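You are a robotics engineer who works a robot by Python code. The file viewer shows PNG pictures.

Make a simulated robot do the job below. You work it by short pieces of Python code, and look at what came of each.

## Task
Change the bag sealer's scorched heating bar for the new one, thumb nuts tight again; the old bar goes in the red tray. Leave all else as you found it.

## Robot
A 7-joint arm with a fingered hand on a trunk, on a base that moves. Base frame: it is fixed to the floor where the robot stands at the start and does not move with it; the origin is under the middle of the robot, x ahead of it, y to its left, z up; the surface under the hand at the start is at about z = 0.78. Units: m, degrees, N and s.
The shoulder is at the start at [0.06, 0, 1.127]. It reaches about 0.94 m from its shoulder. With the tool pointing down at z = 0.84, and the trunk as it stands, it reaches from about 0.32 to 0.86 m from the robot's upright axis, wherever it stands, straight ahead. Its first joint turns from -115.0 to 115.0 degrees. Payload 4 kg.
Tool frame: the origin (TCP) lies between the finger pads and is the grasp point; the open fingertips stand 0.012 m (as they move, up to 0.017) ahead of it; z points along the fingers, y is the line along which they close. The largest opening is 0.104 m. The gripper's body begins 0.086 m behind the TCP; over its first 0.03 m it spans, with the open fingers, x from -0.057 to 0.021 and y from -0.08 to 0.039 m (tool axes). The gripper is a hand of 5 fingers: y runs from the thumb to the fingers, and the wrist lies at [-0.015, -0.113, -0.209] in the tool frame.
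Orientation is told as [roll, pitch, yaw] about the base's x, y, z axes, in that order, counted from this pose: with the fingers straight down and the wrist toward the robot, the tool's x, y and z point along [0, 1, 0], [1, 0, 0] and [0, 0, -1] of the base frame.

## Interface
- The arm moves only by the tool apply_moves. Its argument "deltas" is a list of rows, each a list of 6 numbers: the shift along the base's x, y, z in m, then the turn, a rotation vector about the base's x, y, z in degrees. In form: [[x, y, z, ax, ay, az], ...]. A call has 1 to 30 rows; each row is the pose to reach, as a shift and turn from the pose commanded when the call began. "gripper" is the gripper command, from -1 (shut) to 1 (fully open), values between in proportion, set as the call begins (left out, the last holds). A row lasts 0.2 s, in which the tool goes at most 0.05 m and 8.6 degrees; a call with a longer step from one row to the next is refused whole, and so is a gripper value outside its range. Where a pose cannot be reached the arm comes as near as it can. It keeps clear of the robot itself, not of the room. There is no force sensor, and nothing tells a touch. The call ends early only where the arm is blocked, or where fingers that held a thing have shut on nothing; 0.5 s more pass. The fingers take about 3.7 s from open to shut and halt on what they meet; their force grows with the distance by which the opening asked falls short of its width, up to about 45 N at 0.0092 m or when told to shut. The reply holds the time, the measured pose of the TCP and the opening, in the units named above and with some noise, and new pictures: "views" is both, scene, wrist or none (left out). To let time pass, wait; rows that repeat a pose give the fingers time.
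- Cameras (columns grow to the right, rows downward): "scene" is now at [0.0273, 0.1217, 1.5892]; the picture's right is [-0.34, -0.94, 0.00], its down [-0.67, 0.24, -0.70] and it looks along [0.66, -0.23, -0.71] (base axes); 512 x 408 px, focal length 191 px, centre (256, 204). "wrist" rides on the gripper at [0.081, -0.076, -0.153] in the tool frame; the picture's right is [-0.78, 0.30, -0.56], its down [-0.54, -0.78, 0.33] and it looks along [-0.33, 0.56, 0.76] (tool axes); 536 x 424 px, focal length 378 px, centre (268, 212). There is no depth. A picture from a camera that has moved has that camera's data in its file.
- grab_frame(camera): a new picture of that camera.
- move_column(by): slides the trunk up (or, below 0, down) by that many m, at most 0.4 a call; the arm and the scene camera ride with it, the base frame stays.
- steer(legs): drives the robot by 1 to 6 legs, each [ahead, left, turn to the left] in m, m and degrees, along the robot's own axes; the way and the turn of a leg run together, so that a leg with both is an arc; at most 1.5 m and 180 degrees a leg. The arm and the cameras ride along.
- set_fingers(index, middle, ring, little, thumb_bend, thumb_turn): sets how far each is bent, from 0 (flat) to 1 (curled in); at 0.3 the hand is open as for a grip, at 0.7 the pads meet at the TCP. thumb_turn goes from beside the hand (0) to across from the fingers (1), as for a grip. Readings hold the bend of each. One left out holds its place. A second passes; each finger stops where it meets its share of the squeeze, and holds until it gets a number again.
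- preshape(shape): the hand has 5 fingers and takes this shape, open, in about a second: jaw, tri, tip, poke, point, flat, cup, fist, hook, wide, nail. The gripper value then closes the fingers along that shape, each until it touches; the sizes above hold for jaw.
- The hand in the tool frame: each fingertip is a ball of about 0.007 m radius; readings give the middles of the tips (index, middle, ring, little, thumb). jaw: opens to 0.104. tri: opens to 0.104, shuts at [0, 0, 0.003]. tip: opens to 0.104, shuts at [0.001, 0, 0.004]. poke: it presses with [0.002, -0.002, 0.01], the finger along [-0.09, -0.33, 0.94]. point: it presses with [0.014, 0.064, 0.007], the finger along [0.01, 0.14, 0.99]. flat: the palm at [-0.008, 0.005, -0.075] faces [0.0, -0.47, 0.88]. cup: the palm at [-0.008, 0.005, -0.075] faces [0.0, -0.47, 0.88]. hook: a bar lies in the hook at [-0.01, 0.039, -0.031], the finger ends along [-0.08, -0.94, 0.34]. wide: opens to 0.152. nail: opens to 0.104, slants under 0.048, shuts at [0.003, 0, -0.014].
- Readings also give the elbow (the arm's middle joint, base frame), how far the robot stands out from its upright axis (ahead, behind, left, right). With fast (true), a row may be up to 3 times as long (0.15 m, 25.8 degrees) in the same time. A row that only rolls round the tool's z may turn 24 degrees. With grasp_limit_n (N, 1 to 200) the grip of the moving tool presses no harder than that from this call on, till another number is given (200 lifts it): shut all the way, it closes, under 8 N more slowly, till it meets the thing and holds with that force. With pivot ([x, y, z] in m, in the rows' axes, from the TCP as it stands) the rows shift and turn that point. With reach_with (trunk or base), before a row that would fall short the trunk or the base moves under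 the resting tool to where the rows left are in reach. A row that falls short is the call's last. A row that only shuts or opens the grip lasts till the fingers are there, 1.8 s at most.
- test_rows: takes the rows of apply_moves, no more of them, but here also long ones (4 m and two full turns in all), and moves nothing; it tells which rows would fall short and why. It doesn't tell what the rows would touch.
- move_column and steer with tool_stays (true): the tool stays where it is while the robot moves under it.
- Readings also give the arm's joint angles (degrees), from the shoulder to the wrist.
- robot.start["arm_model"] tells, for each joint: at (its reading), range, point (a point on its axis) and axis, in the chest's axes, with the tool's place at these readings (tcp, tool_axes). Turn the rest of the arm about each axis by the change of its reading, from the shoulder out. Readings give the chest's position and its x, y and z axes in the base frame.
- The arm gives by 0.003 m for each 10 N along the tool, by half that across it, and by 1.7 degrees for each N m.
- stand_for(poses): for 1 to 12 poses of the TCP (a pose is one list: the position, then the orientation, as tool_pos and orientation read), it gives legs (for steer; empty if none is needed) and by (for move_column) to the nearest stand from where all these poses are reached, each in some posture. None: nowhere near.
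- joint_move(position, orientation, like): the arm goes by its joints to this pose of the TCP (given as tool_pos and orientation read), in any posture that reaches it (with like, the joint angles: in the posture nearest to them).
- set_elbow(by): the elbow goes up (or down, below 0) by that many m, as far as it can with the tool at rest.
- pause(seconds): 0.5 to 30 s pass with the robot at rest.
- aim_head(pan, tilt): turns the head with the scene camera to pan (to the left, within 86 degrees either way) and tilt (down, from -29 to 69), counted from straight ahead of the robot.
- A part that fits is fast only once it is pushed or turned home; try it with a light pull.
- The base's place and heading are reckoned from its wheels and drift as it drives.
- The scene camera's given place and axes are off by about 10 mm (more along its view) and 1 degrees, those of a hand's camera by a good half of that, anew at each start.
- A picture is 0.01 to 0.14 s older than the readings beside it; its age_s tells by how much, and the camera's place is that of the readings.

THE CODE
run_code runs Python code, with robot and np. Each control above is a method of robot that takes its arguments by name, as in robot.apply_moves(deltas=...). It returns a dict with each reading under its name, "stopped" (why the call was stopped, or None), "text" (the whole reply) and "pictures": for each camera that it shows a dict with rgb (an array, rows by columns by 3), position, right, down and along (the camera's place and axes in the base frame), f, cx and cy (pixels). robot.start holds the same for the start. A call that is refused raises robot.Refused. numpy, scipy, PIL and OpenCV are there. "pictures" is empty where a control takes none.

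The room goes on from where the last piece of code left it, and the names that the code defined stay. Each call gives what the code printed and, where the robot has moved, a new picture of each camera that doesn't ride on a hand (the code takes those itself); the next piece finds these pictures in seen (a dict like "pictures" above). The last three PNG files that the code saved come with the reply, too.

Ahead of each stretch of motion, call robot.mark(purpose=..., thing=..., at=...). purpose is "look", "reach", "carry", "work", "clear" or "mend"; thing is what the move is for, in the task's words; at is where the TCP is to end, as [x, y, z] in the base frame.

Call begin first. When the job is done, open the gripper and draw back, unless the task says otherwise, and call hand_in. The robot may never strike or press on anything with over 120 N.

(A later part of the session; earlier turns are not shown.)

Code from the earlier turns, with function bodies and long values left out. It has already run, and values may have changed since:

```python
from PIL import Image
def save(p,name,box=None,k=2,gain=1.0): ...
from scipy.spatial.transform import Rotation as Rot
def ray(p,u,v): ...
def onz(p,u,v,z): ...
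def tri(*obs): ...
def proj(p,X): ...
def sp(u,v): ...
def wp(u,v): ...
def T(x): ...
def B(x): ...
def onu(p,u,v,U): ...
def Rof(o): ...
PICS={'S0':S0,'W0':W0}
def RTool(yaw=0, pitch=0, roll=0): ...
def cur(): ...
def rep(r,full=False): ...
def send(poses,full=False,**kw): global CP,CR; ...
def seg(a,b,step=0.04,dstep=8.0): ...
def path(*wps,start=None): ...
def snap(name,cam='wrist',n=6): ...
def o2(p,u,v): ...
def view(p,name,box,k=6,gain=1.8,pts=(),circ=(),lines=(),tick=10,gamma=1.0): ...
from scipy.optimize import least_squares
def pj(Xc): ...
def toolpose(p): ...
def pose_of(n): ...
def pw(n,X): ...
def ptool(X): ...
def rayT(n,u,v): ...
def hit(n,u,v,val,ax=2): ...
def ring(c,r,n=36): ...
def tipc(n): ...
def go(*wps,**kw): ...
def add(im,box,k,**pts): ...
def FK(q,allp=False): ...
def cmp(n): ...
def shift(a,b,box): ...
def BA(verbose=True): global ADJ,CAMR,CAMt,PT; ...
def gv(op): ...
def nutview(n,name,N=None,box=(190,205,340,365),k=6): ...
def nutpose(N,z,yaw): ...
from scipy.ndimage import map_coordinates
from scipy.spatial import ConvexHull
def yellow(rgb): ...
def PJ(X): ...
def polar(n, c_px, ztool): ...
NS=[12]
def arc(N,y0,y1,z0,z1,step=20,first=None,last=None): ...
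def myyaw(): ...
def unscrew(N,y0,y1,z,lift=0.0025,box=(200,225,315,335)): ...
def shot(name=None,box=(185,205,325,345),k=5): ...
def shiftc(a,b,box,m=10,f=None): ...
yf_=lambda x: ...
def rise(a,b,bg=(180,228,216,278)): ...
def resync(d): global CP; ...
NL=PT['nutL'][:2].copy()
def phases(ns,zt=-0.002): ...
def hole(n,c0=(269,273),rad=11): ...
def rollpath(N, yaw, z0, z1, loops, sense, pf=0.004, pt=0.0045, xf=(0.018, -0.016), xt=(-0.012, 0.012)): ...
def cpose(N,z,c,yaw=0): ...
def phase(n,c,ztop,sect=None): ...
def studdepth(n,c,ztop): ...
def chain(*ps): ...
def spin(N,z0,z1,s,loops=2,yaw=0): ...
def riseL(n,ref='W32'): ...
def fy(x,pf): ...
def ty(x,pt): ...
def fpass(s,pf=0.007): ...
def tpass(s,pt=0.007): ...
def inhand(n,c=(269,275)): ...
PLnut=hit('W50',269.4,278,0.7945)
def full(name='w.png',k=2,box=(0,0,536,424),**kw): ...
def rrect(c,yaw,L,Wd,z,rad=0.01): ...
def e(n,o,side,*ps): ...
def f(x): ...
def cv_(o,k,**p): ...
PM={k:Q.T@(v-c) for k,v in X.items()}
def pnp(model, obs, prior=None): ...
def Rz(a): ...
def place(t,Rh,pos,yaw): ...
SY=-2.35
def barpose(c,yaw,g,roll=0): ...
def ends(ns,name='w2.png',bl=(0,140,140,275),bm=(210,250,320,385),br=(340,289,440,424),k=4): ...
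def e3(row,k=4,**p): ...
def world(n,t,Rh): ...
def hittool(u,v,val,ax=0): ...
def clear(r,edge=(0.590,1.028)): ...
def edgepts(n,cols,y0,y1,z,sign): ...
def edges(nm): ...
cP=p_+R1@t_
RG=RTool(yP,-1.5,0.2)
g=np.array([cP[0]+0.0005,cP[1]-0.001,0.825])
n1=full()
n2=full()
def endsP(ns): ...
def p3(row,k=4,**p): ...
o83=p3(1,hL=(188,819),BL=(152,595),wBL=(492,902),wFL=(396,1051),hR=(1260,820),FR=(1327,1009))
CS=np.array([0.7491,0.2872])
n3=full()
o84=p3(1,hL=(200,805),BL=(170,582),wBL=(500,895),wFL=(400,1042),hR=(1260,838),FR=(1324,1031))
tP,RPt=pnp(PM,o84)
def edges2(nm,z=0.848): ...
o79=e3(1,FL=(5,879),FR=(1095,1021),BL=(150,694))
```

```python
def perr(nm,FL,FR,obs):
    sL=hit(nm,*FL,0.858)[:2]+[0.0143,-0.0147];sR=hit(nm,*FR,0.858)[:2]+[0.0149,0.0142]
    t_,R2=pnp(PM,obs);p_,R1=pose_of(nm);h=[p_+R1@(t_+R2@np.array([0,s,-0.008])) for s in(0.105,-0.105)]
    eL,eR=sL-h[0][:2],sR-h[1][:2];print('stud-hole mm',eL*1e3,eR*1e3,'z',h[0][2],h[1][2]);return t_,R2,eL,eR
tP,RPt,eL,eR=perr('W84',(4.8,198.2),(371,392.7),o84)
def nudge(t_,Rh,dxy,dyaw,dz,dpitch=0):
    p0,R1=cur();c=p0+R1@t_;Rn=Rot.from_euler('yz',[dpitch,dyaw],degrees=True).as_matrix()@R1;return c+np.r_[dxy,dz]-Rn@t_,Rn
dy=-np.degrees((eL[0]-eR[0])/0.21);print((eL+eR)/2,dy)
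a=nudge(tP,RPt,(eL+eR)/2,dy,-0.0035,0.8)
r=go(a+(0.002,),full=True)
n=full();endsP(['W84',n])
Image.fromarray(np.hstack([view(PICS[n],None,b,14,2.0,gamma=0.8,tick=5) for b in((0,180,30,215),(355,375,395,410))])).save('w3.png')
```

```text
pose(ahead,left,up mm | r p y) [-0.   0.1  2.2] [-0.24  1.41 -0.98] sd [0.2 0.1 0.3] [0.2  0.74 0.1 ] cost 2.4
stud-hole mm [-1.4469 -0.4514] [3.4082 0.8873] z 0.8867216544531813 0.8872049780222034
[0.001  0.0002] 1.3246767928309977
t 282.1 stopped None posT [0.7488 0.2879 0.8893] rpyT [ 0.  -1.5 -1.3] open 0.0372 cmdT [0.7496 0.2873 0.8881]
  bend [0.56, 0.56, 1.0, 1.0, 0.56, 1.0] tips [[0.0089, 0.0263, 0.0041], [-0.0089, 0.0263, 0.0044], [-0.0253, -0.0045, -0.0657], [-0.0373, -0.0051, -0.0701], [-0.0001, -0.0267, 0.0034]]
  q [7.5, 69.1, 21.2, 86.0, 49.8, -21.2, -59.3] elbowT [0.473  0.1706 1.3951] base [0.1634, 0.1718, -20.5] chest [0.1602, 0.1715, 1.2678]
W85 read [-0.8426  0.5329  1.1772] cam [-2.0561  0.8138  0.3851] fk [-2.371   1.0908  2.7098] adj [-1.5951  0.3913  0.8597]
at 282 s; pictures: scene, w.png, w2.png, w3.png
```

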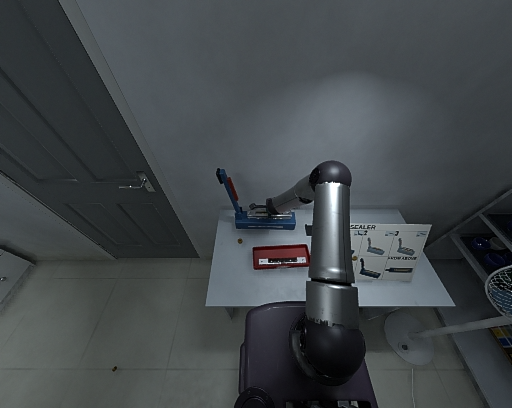

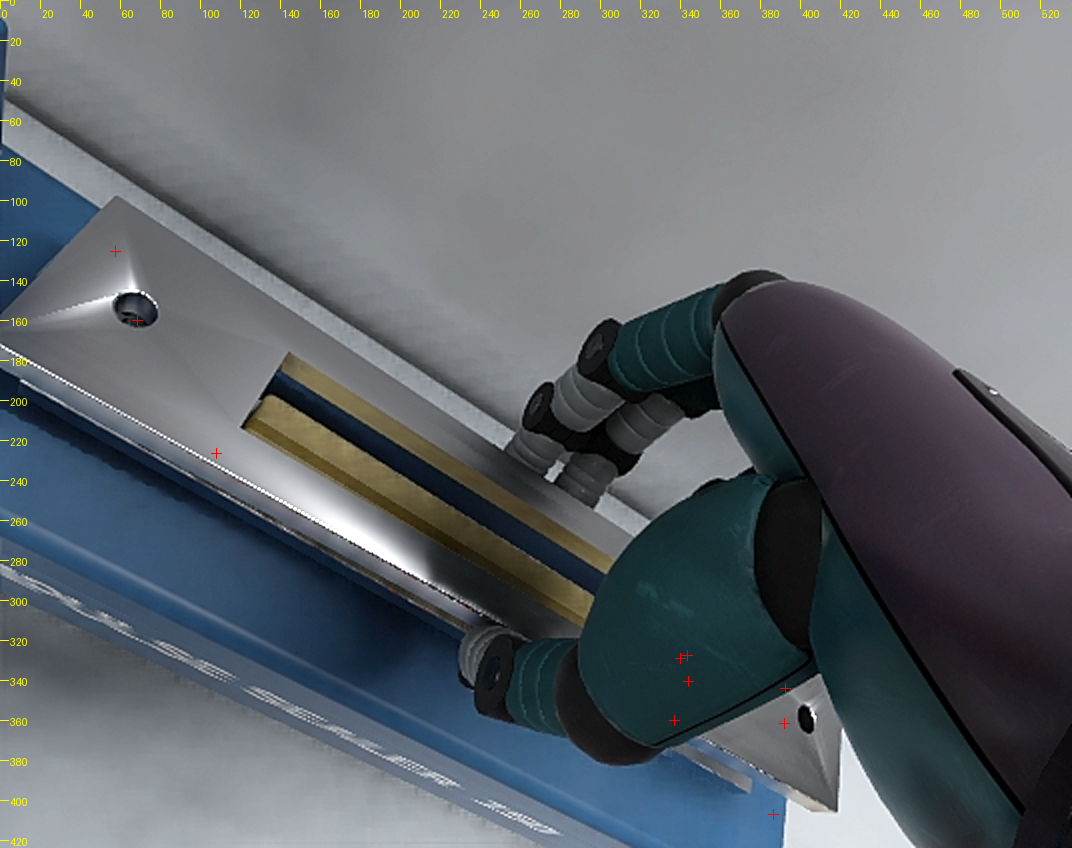

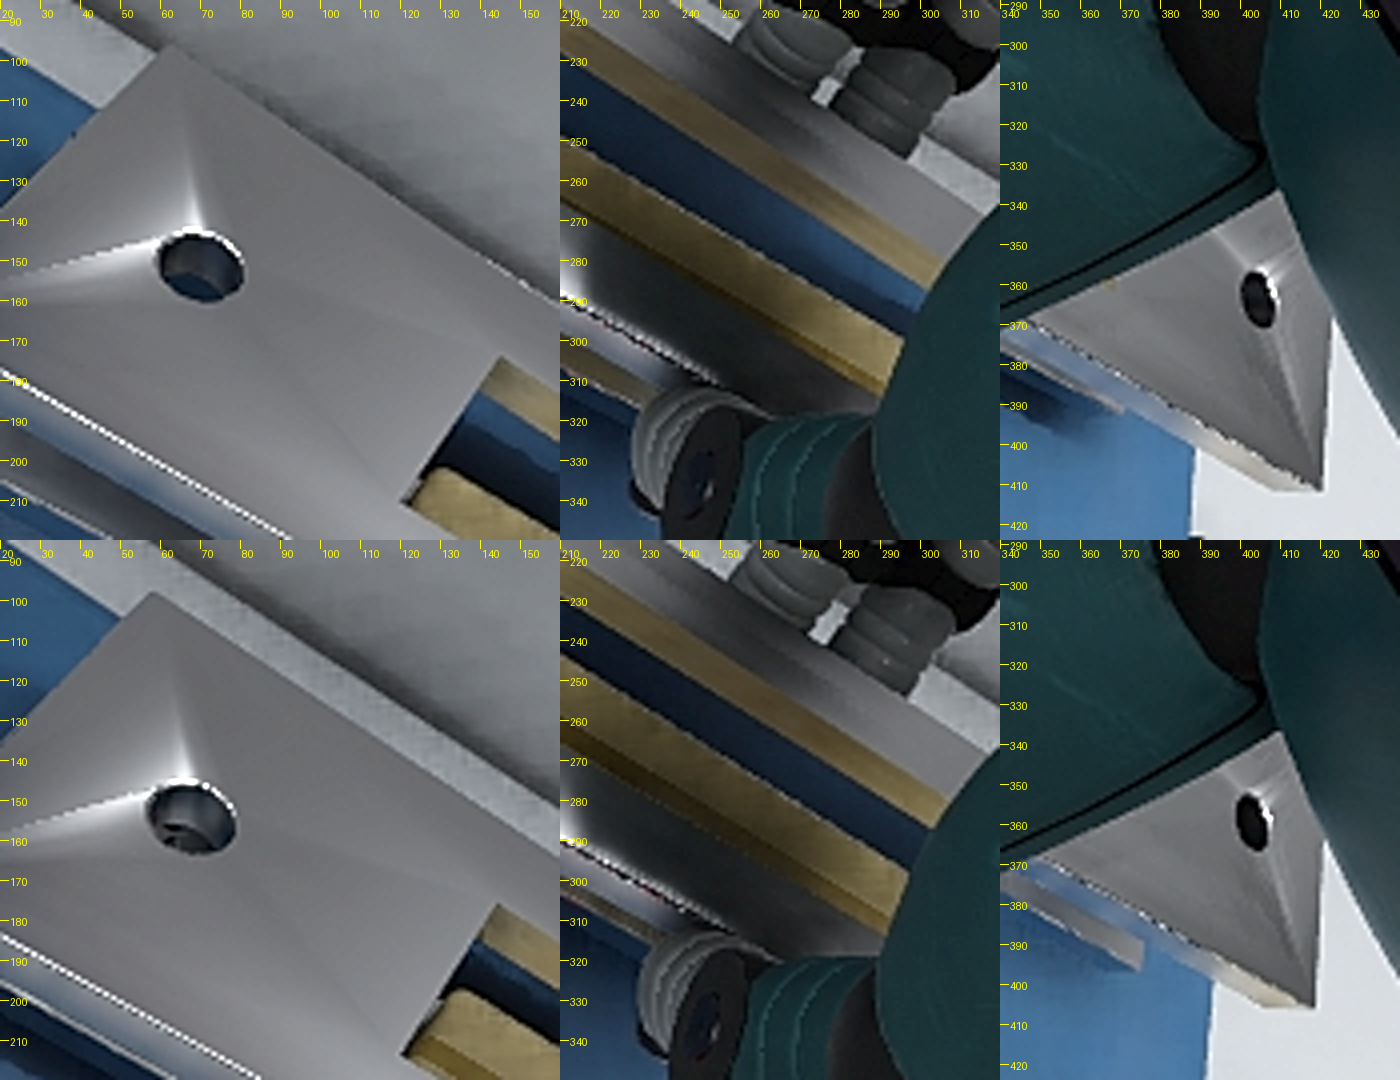

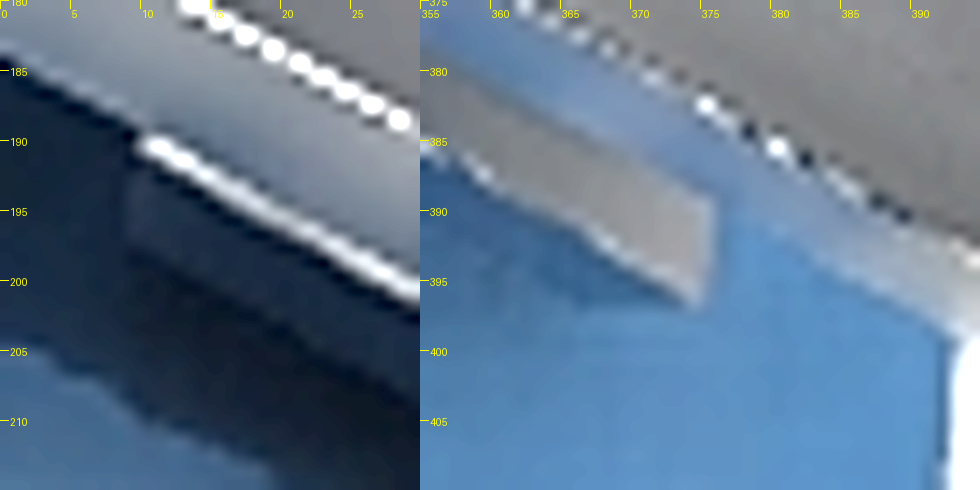

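```python
snap('W85b');print(shiftc('W85','W85b',(50,135,85,170)),shiftc('W85','W85b',(392,345,415,375)),shiftc('W85','W85b',(362,386,382,402),m=4))
o85=p3(1,hL=(191,818),BL=(153,591),wBL=(497,902),wFL=(401,1055),hR=(1255,821),FR=(1316,1009))
tP,RPt,eL,eR=perr('W85',(9.5,190.3),(375.5,397.3),o85)
```

```text
[0. 0.] [0. 0.] [0. 0.]
pose(ahead,left,up mm | r p y) [ 0.2 -0.4  2. ] [0.62 1.45 0.5 ] sd [0.2 0.1 0.3] [0.19 0.74 0.1 ] cost 2.0
stud-hole mm [ 3.146  -0.5396] [-2.3972  0.4521] z 0.8842518980838137 0.8816659607275533
at 282 s; pictures: none, as the robot has not moved
```

```python
def nudge(t_,Rh,dxy,dyaw,dz,dpitch=0,droll=0):
    p0,R1=cur();c=p0+R1@t_;Rn=Rot.from_euler('xyz',[droll,dpitch,dyaw],degrees=True).as_matrix()@R1;return c+np.r_[dxy,dz]-Rn@t_,Rn
a=nudge(tP,RPt,(eL+eR)/2,-1.4,-0.0005,0,-0.4)
r=go(a+(0.002,0.6),full=True)
n=full();endsP(['W85',n])
Image.fromarray(np.hstack([view(PICS[n],None,b,14,2.0,gamma=0.8,tick=5) for b in((0,180,30,215),(355,375,395,410),(52,138,84,173))])).save('w3.png')
```

```text
t 283.1 stopped None posT [0.7492 0.2883 0.8882] rpyT [ 0.  -1.2 -2.9] open 0.0372 cmdT [0.75   0.2873 0.8876]
  bend [0.56, 0.56, 1.0, 1.0, 0.56, 1.0] tips [[0.0089, 0.0263, 0.0041], [-0.0089, 0.0263, 0.0044], [-0.0253, -0.0045, -0.0657], [-0.0373, -0.0051, -0.0701], [-0.0001, -0.0267, 0.0034]]
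  q [6.6, 69.2, 20.4, 85.6, 51.8, -21.8, -59.3] elbowT [0.4747 0.173  1.3908] base [0.1634, 0.1718, -20.5] chest [0.1603, 0.1715, 1.2678]
W86 read [-0.8585  1.0411  0.5797] cam [-0.5917  0.9471 -0.8353] fk [-1.9895 -0.3355  1.4943] adj [-1.2858  0.9854 -0.4034]
at 283 s; pictures: scene, w.png, w2.png, w3.png
```

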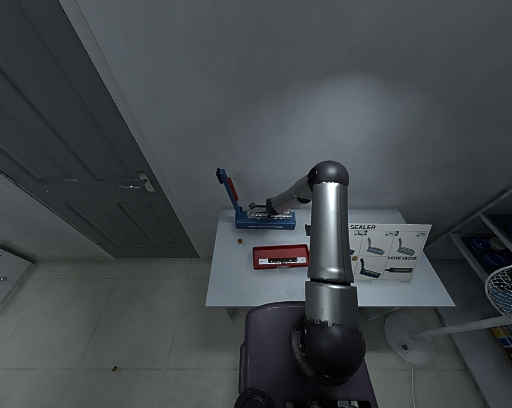

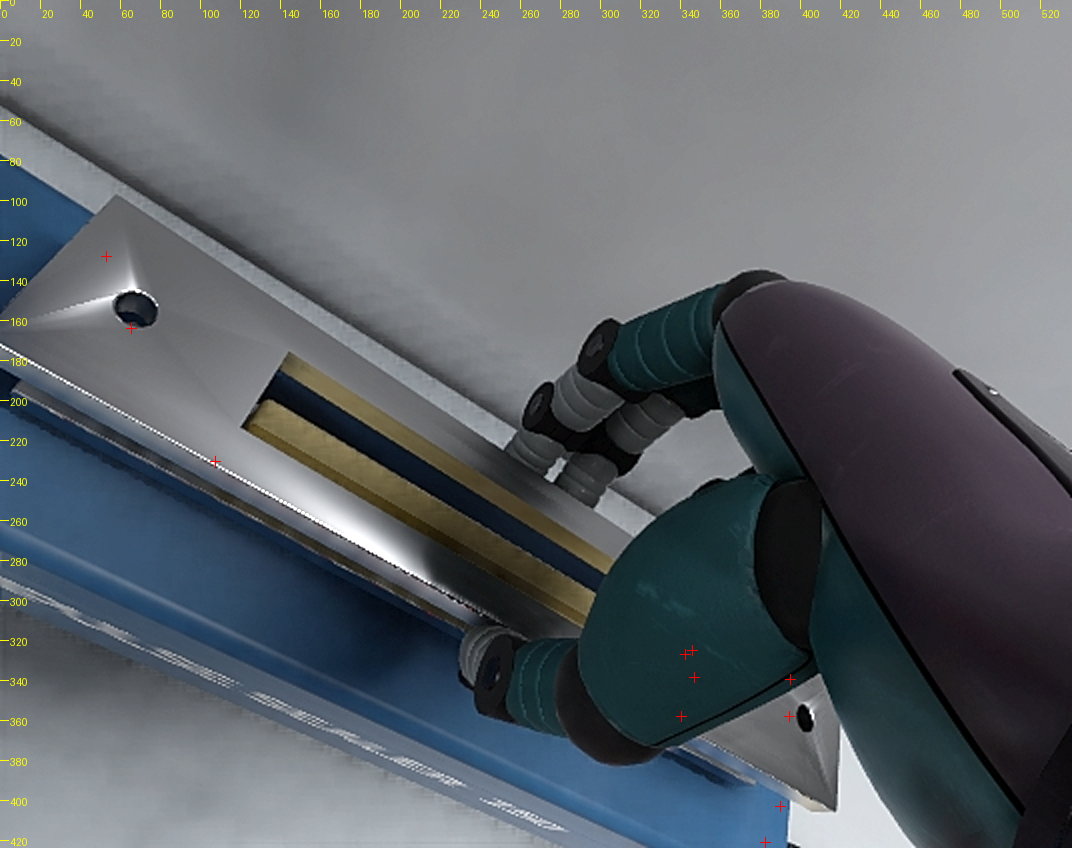

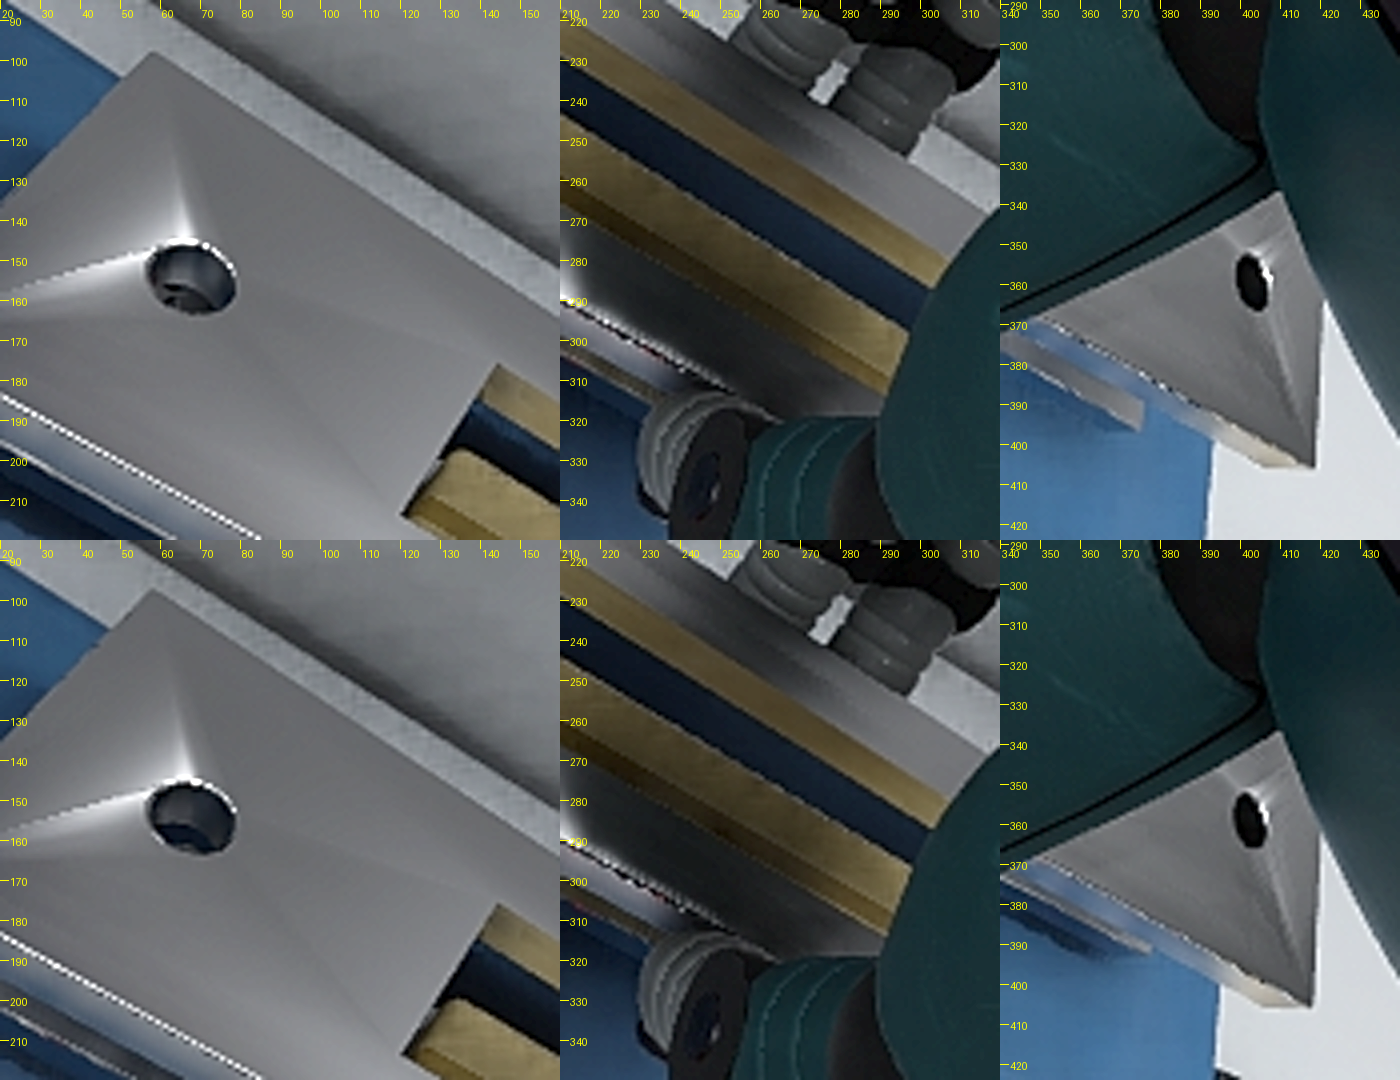

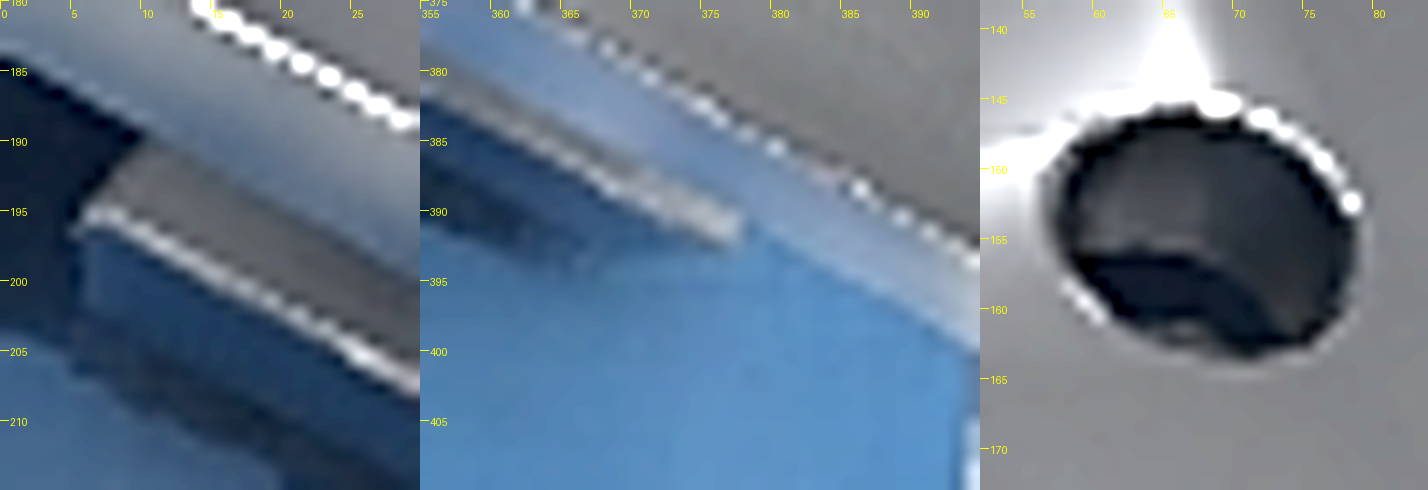

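```python
o86=p3(1,hL=(191,817),BL=(153,589),wBL=(497,902),wFL=(401,1054),hR=(1252,820),FR=(1313,1008))
tP,RPt,eL,eR=perr('W86',(5.6,195),(377.7,392.7),o86)
if max(np.abs(np.r_[eL,eR]))<0.0016:
    a=nudge(tP,RPt,0.6*(eL+eR)/2,0,-0.0015);b=(a[0]-[0,0,0.011],a[1])
    r=go(a,b+(0.002,),full=True)
    n=full();endsP(['W86',n])
```

```text
pose(ahead,left,up mm | r p y) [ 0.2 -0.3  1.8] [0.82 1.55 0.54] sd [0.2 0.1 0.3] [0.19 0.74 0.1 ] cost 1.2
stud-hole mm [-0.0367 -0.711 ] [-0.1174  0.6623] z 0.8824831247187755 0.8796480810465038
t 284.9 stopped None posT [0.75   0.2869 0.8759] rpyT [ 0.  -1.3 -2.8] open 0.0371 cmdT [0.75   0.2873 0.8751]
  bend [0.56, 0.56, 1.0, 1.0, 0.56, 1.0] tips [[0.0089, 0.0263, 0.0041], [-0.0089, 0.0263, 0.0044], [-0.0253, -0.0045, -0.0657], [-0.0373, -0.0051, -0.0701], [-0.0001, -0.0267, 0.0034]]
  q [6.9, 71.0, 20.9, 84.6, 49.9, -22.4, -58.3] elbowT [0.4735 0.1745 1.3837] base [0.1634, 0.1718, -20.5] chest [0.1602, 0.1714, 1.2678]
W87 read [ 0.0169 -0.3452  0.7797] cam [-0.4684  0.4577  1.1647] fk [-1.2762  0.1818  3.0574] adj [-0.6272  0.1428  0.7222]
at 285 s; pictures: scene, w.png, w2.png
```

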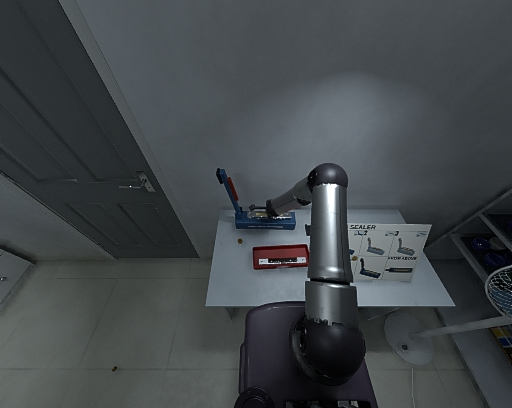

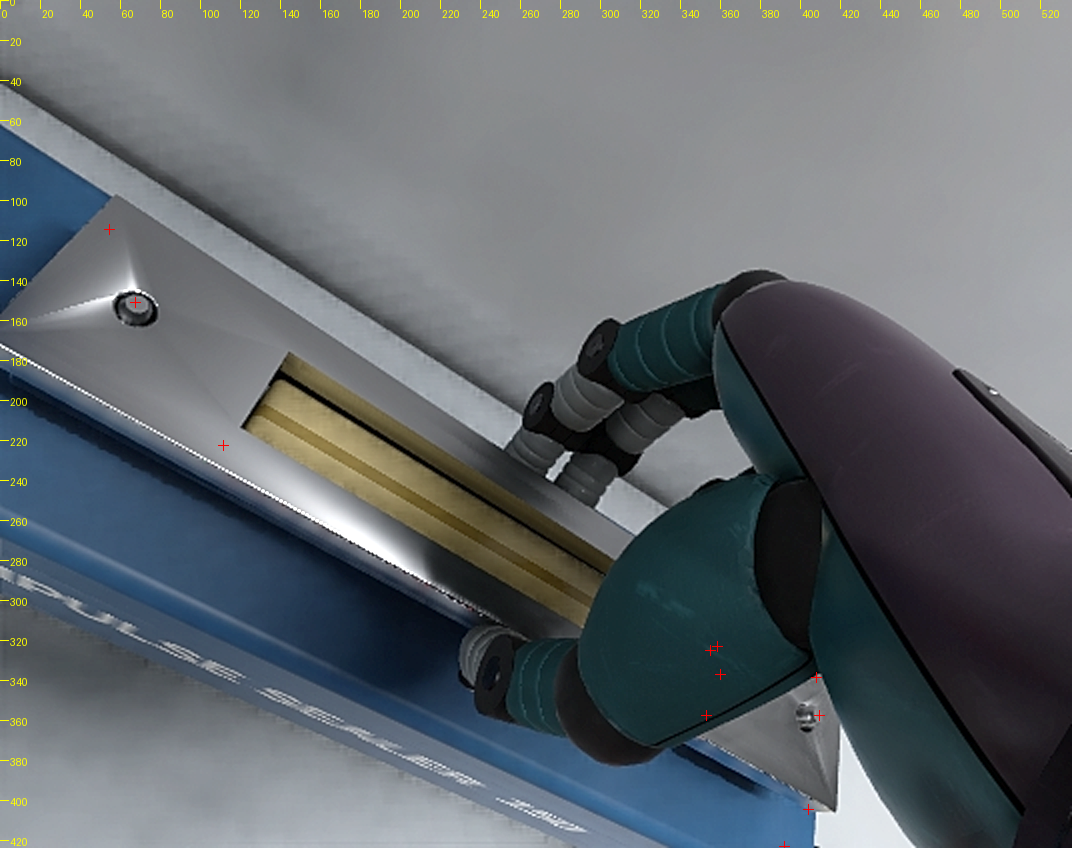

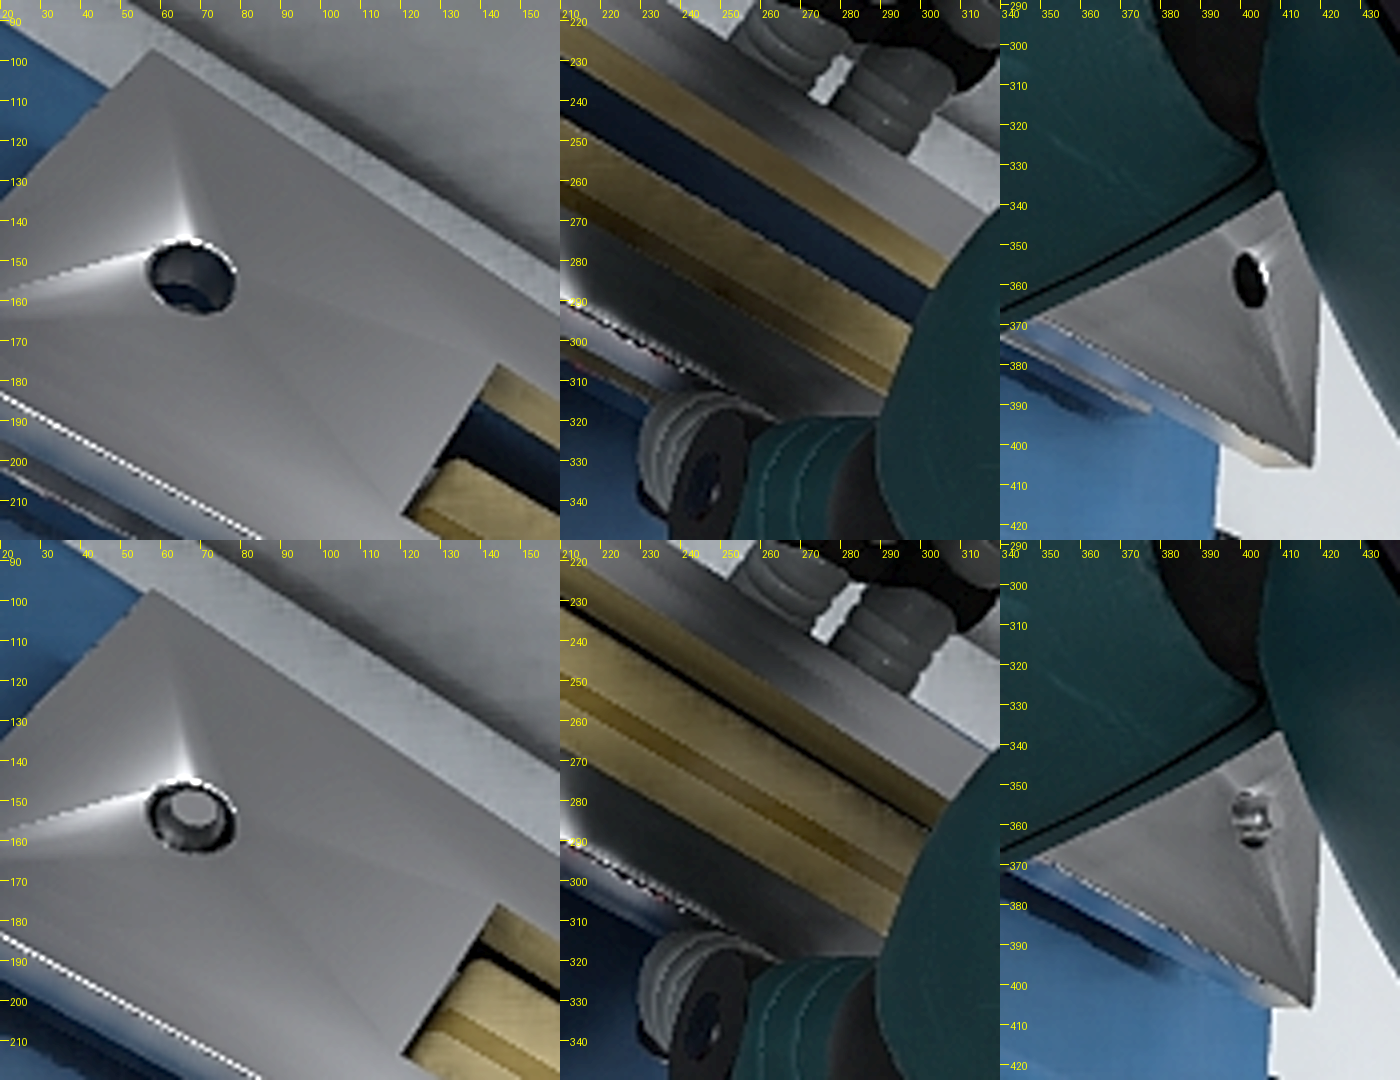

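```python
p0,R1=cur()
r=go(([p0[0],p0[1],0.862],R1,0.003),full=True)
n1=full()
robot.mark(purpose='clear',thing='clamp plate',at=list(B([p0[0],p0[1],0.90])))
r=send([(np.array([p0[0],p0[1],0.8635]),R1)],gripper=gv(0.052),full=True)
n2=full();endsP(['W52',n2])
```

```text
t 286.5 stopped None posT [0.7498 0.2882 0.8636] rpyT [ 0.  -1.3 -2.8] open 0.0364 cmdT [0.75   0.2873 0.862 ]
  bend [0.56, 0.56, 1.0, 1.0, 0.57, 1.0] tips [[0.0089, 0.0263, 0.0041], [-0.0089, 0.0263, 0.0044], [-0.0253, -0.0045, -0.0657], [-0.0373, -0.0051, -0.0701], [-0.0001, -0.0267, 0.0034]]
  q [7.1, 72.9, 21.2, 83.6, 48.1, -22.9, -57.3] elbowT [0.477  0.171  1.3697] base [0.1634, 0.1718, -20.5] chest [0.1601, 0.1716, 1.2678]
W88 read [-0.1458  0.979   1.6   ] cam [-0.4     0.2697  1.6851] fk [-2.0229  0.2437  3.5746] adj [-0.6999  0.7088  1.381 ]
t 287.3 stopped None posT [0.7494 0.2892 0.8644] rpyT [-0.1 -1.2 -3. ] open 0.0499 cmdT [0.75   0.2873 0.8635]
  bend [0.5, 0.5, 1.0, 1.0, 0.51, 1.0] tips [[0.009, 0.034, 0.0045], [-0.0084, 0.0329, 0.004], [-0.025, -0.0061, -0.0636], [-0.037, -0.0072, -0.069], [0.0005, -0.0345, 0.0033]]
  q [7.0, 72.9, 21.1, 83.6, 48.2, -22.9, -57.3] elbowT [0.4812 0.1689 1.3726] base [0.1634, 0.1718, -20.5] chest [0.16, 0.1715, 1.2678]
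W89 read [-0.616   1.9785  0.9   ] cam [-1.4251 -0.4226 -0.3149] fk [-2.2965  0.2912  1.7674] adj [-1.6438  0.703   0.0232]
at 287 s; pictures: scene, w.png, w2.png
```

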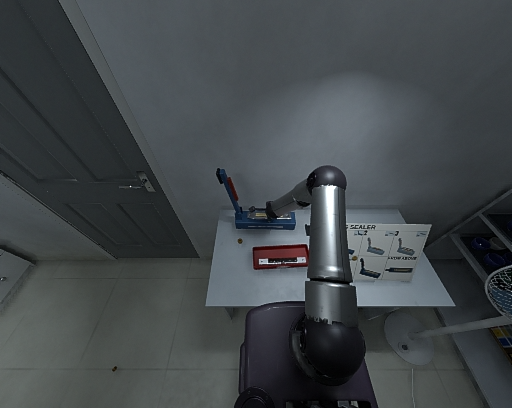

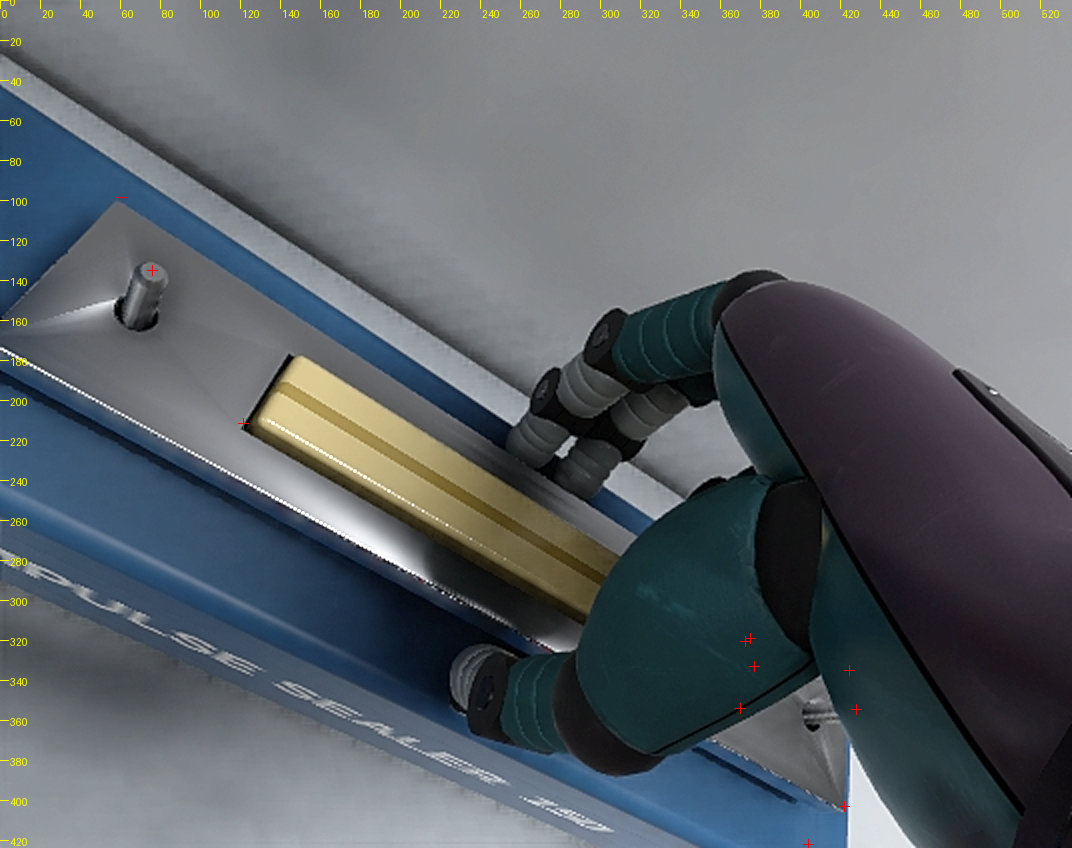

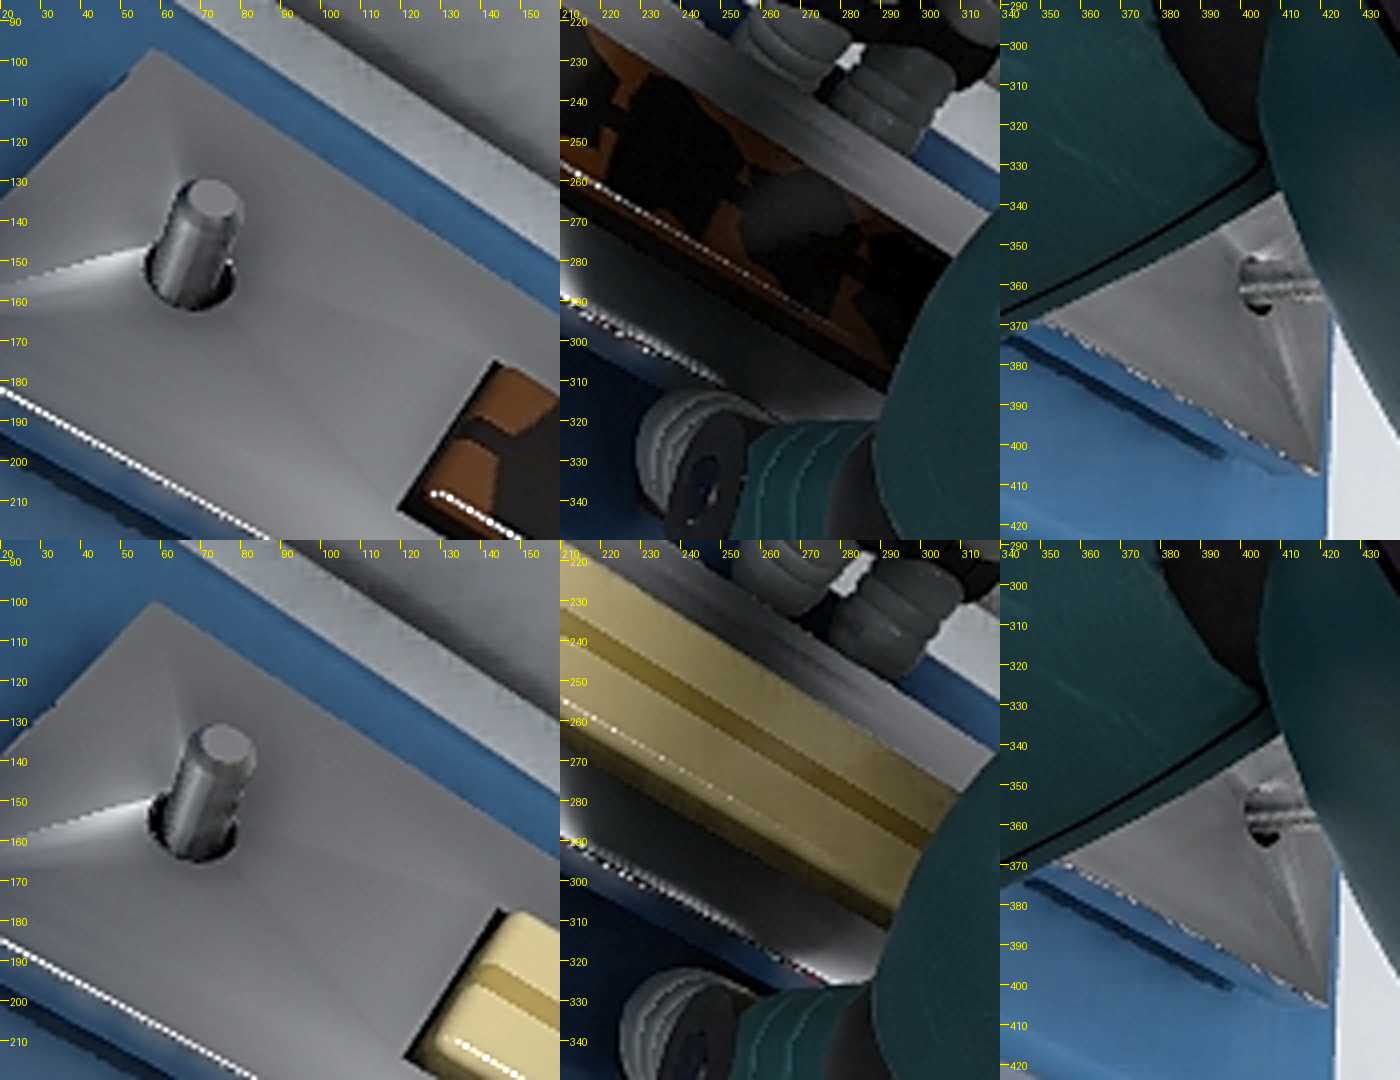

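```python
print(hit('W81',247.5,137.5,0.7945),hit('W57',243.6,135,0.7945),PLnut)
p0,R1=cur()
robot.mark(purpose='reach',thing='left thumb nut',at=list(B([PLnut[0],PLnut[1],0.7915])))
G=np.array([-0.0003,0.0005,0])
PN=PLnut[:2]+[0.0006,-0.0004]
r=go((p0+[0,0,0.025],R1,0.013))
r=go(([0.72,0.32,0.905],RTool(8)),([0.645,0.42,0.865],RTool(25)),(*nutpose(PN,0.825,30),0.03),(*nutpose(PN,0.812,30),),gripper=gv(0.035),grasp_limit_n=6,full=True)
a=shot('w.png');n='W%d'%NS[0];h=hole(n,pw(n,PLnut));print(h,hit(n,*h,0.7945))
```

```text
[0.6324 0.45   0.7945] [0.6331 0.4495 0.7945] [0.6312 0.4508 0.7945]
t 288.4 stopped None posT [0.7487 0.2862 0.8879] rpyT [-0.1 -1.2 -3. ] open 0.0527 cmdT [0.75   0.2873 0.8885]
t 290.6 stopped None posT [0.6311 0.45   0.8125] rpyT [-0.2  0.2 29.8] open 0.036 cmdT [0.6312 0.4504 0.812 ]
  bend [0.57, 0.56, 0.95, 0.96, 0.56, 1.0] tips [[0.009, 0.0234, 0.0035], [-0.0093, 0.0247, 0.0041], [-0.0245, -0.0071, -0.0543], [-0.0359, -0.0086, -0.0623], [0.0002, -0.0244, 0.0031]]
  q [2.2, 81.7, 31.7, 91.2, 24.3, -26.4, -61.6] elbowT [0.4971 0.197  1.3205] base [0.1634, 0.1718, -20.5] chest [0.1595, 0.1712, 1.2699]
W90 read [-0.1225 -0.4027  0.5   ] cam [-0.8569  1.0623 -0.1   ] fk [-0.9707 -0.6274  0.7246] adj [-0.709  -0.2915  0.181 ]
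[247.6371 281.9387] [0.6315 0.4507 0.7945]
at 291 s; pictures: scene, w.png
```

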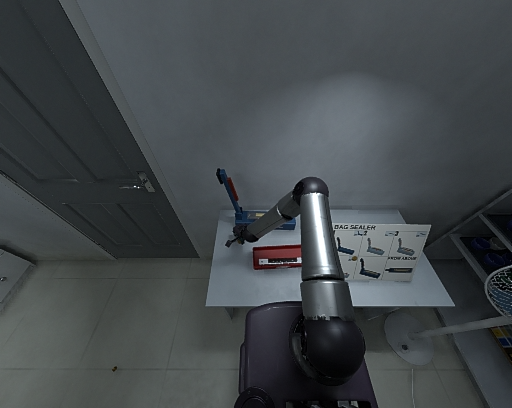

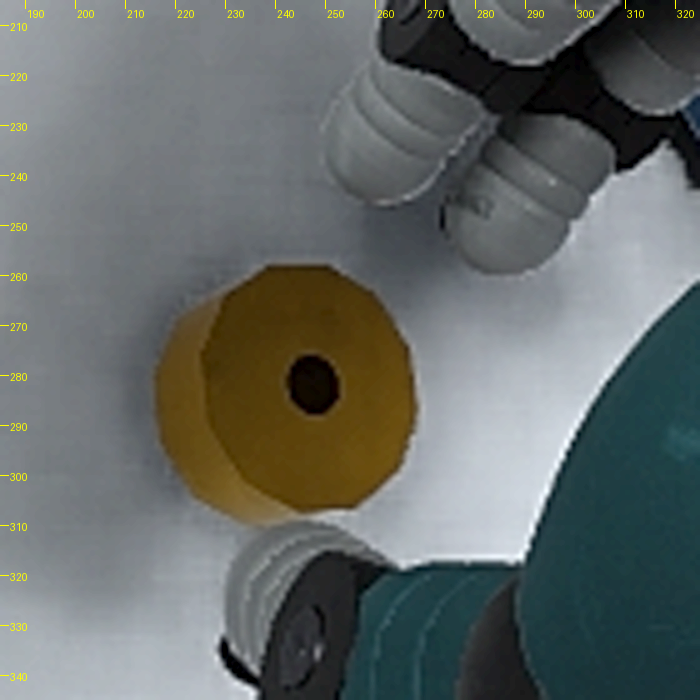

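```python
PN=np.array([0.632,0.4508])
r=go((*nutpose(PN,0.796,30),0.008),(*nutpose(PN,0.7902,30),0.003),full=True)
a=shot();inhand('W%d'%NS[0])
r=send([nutpose(PN,0.7902,30)]*3,gripper=-1,full=True)
b=shot();inhand('W%d'%NS[0])
robot.mark(purpose='carry',thing='left thumb nut',at=list(B([NL[0],NL[1],0.881])))
r=go((*nutpose(PN,0.796,30),0.003),(*nutpose(PN,0.804,30),0.008),full=True)
c=shot();inhand('W%d'%NS[0]);Image.fromarray(np.hstack([b,c])).save('w.png')
```

```text
t 291.9 stopped None posT [0.6303 0.4501 0.7936] rpyT [-0.2  0.2 29.7] open 0.0359 cmdT [0.6314 0.4508 0.7902]
  bend [0.57, 0.56, 0.95, 0.96, 0.56, 1.0] tips [[0.009, 0.0234, 0.0035], [-0.0093, 0.0247, 0.0041], [-0.0245, -0.0071, -0.0543], [-0.0359, -0.0086, -0.0623], [0.0002, -0.0244, 0.0031]]
  q [2.1, 85.1, 31.6, 88.6, 22.0, -26.9, -61.0] elbowT [0.4929 0.1969 1.2979] base [0.1634, 0.1718, -20.5] chest [0.1596, 0.1716, 1.2694]
W91 read [-1.1533 -0.7021  3.4   ] cam [-1.1526 -0.6722  1.3   ] fk [ 0.0021 -1.2091  1.6593] adj [-1.3055 -1.3549  2.3874]
W91 [270.2902 275.5151] {'tool': np.float64(14.8), 'world': np.float64(14.9), 'amp': np.float64(0.16), 'n': 245, 'r': np.float64(13.5)}
t 293.8 stopped None posT [0.6306 0.45   0.7938] rpyT [-0.3  0.1 29.7] open 0.0194 cmdT [0.6314 0.4508 0.7902]
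  bend [0.63, 0.64, 0.99, 1.0, 0.61, 1.0] tips [[0.0095, 0.0149, 0.0039], [-0.0076, 0.0154, 0.0042], [-0.0239, -0.0082, -0.0619], [-0.0357, -0.0063, -0.0686], [0.0001, -0.0195, 0.003]]
  q [2.1, 85.1, 31.6, 88.6, 22.0, -26.9, -61.0] elbowT [0.4929 0.1969 1.2979] base [0.1634, 0.1718, -20.5] chest [0.1594, 0.1716, 1.2693]
W92 read [-0.803  -0.7875  3.6   ] cam [-0.8963 -0.7918  1.5   ] fk [ 0.0021 -1.2091  1.6593] adj [-0.8834 -1.4747  2.6737]
W92 [266.5098 279.4902] {'tool': np.float64(14.3), 'world': np.float64(15.3), 'amp': np.float64(0.16), 'n': 278, 'r': np.float64(13.41)}
t 294.9 stopped None posT [0.6316 0.4506 0.8042] rpyT [-0.2  0.3 29.8] open 0.0194 cmdT [0.6314 0.4508 0.804 ]
  bend [0.63, 0.64, 1.0, 1.0, 0.61, 1.0] tips [[0.0095, 0.0149, 0.0039], [-0.0076, 0.0154, 0.0042], [-0.0247, -0.0052, -0.0662], [-0.0363, -0.0059, -0.0718], [0.0001, -0.0195, 0.003]]
  q [1.9, 83.0, 31.4, 90.1, 23.2, -26.6, -60.9] elbowT [0.4961 0.2017 1.3107] base [0.1634, 0.1718, -20.5] chest [0.1598, 0.1716, 1.2693]
W93 read [ 0.1622 -0.2233  0.2   ] cam [-0.2046  0.5241 -1.8   ] fk [-0.4234 -0.8454  0.0952] adj [-0.2054 -0.452  -0.7988]
W93 [266.585  278.7894] {'tool': np.float64(13.9), 'world': np.float64(15.8), 'amp': np.float64(0.15), 'n': 278, 'r': np.float64(13.37)}
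at 295 s; pictures: scene, w.png
```

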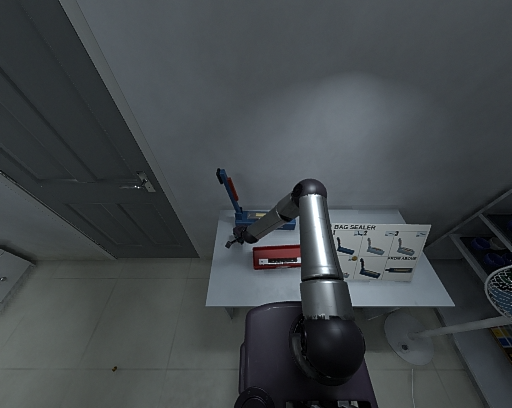

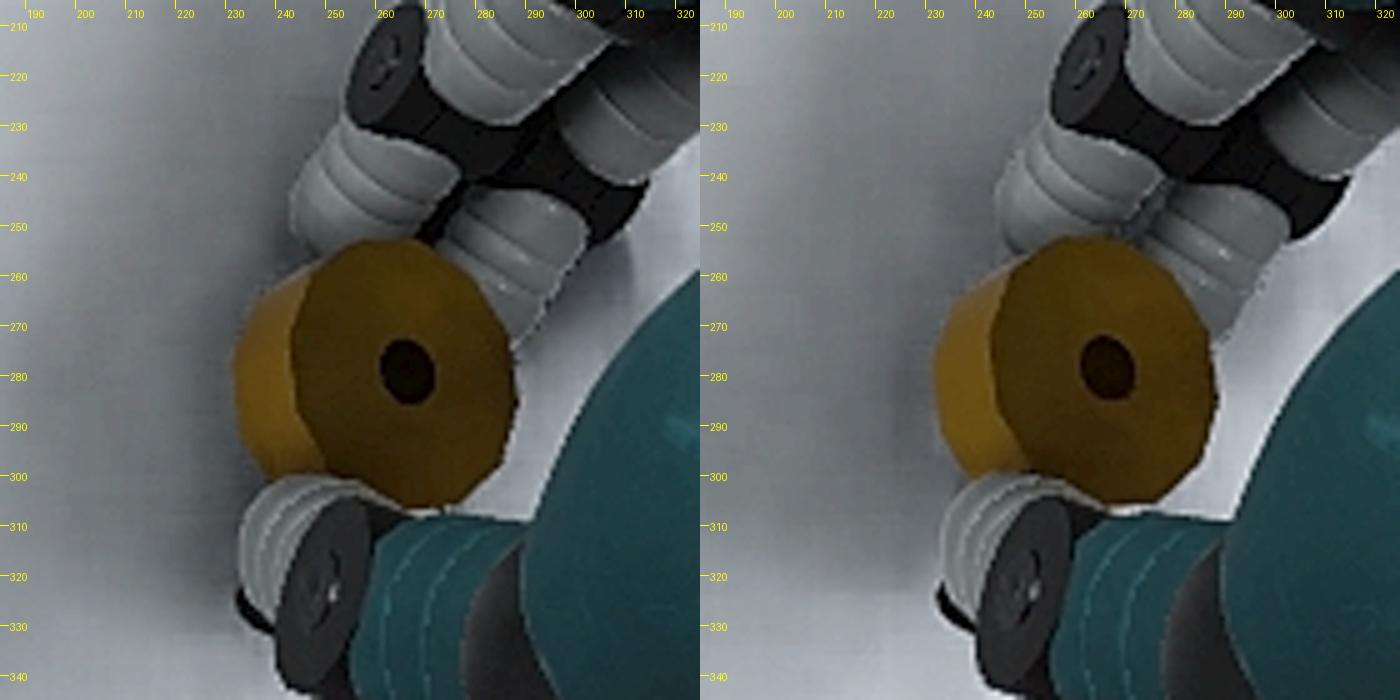

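```python
def nutedges(n,c):
    a=PICS[n]['rgb'].astype(float);ch=a[...,0]-a[...,2];ye=yellow(PICS[n]['rgb']);pts=[];c=np.array(c)
    c2=c+[-5,2]
    for an in np.radians(np.arange(0,360,3.)):
        rr=np.arange(12,42,0.2);P=c2+np.outer(rr,[np.cos(an),np.sin(an)]);co=[P[:,1]-0.5,P[:,0]-0.5]
        y=map_coordinates(ye,co,order=1);v=map_coordinates(ch,co,order=1)
        k=np.where(y<0.22)[0]
        if not len(k) or k[0]<20 or k[0]>len(rr)-12: continue
        k=k[0];ins=v[k-17:k-10].mean();out=v[k+6:k+11].mean()
        if ins<14 or out>0.3*ins: continue
        e=rr[k-10]+0.2*np.clip((v[k-10:k+6]-out)/(ins-out),0,1).sum()
        pts.append(c2+e*np.array([np.cos(an),np.sin(an)]))
    pts=np.array(pts);t=ptool(PICS[n]['read']['fingertips'][4])
    occ=(np.hypot(*(pts-t-[0,-2]).T)<24)|(np.hypot(*(pts-t-[16,2]).T)<17)
    return pts[~occ]
RN,HN=0.0139,0.012
def nutfit(n,c0,prior=None,show=None,free=False):
    h=hole(n,c0);pts=nutedges(n,h);ph0=phase(n,h,pose_of(n)[0][2]+0.003)['tool']
    def geo(x):
        R=Rot.from_rotvec([x[3],x[4],0],degrees=True).as_matrix();an=np.radians(x[5]+30*np.arange(12));rn,hn=(x[6],x[7])
        top=np.stack([rn*np.cos(an),rn*np.sin(an),0*an],1);return x[:3]+np.vstack([top,top+[0,0,hn]])@R.T,R
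    def f(x):
        V,R=geo(x);eq=ConvexHull(PJ(V)).equations
        o=list((pts@eq[:,:2].T+eq[:,2]).max(1)/0.5)+list((PJ([x[:3]])[0]-h)/0.3)+[(x[6]-RN)/(5e-4 if free else 3e-5),(x[7]-HN)/(1e-3 if free else 1e-4)]
        if prior is not None:o+=list((x[:5]-prior[0])/prior[1])
        return o
    s=least_squares(f,np.r_[hittool(*h,-0.003,2),0,0,ph0,RN,HN],x_scale=[1e-3]*3+[1,1,1,1e-4,1e-4],loss='soft_l1')
    V,R=geo(s.x);sd=np.sqrt(np.diag(np.linalg.inv(s.jac.T@s.jac)))
    print(n,'top',(s.x[:3]*1e3).round(1),'tilt',s.x[3:5].round(1),'ph',s.x[5].round(1),'R,H',(s.x[6:]*1e3).round(2),'bottom',((s.x[:3]+R@[0,0,0.015])*1e3).round(1),'sdz',round(sd[2]*1e3,1),'cost',round(s.cost,1),len(pts))
    if show: U=PJ(V);view(PICS[n],show,(215,235,305,325),9,2.0,gamma=0.8,pts=pts,lines=[list(U[:12])+[U[0]],list(U[12:])+[U[12]]])
    return s.x,R
for n,z in [('W28',0.881),('W29',0.881),('W31',0.8813),('W10',0.8815),('W7',0.881),('W44',0.885)]:
    zt=pose_of(n)[0][2]-z;nutfit(n,(269,274),(np.array([0,0,zt,0,0]),np.array([1,1,2e-4,0.2,0.2])),free=True)
nutfit('W93',(267,279),show='w.png')
```

```text
W28 top [ 0.4  2.8 -2.7] tilt [-0. -0.] ph 21.8 R,H [13.79 11.89] bottom [ 0.4  2.8 12.3] sdz 0.2 cost 121.8 81
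W29 top [-0.   2.5 -3. ] tilt [-0.1  0. ] ph 19.4 R,H [13.77  2.34] bottom [-0.   2.5 12. ] sdz 0.2 cost 126.3 73
W31 top [ 0.2  1.2 -2. ] tilt [ 0.  -0.1] ph 0.1 R,H [13.7  11.94] bottom [ 0.2  1.2 13. ] sdz 0.2 cost 201.7 98
W10 top [-1.1  2.3 -1.3] tilt [ 0.  -0.1] ph 18.0 R,H [13.74 11.52] bottom [-1.1  2.3 13.7] sdz 0.2 cost 75.0 92
W7 top [-0.5  0.6 -2.1] tilt [0. 0.] ph 17.2 R,H [13.63 12.4 ] bottom [-0.5  0.6 12.9] sdz 0.2 cost 13.7 59
W44 top [-0.2  1.  -5.4] tilt [-0.1  0.1] ph 18.6 R,H [13.79  1.39] bottom [-0.2  1.   9.6] sdz 0.2 cost 115.2 67
W93 top [-1.4  0.4  0.8] tilt [ 1.7 -1.6] ph 17.2 R,H [13.9  12.01] bottom [-1.8 -0.  15.8] sdz 0.6 cost 12.2 87
at 295 s; pictures: w.png
```

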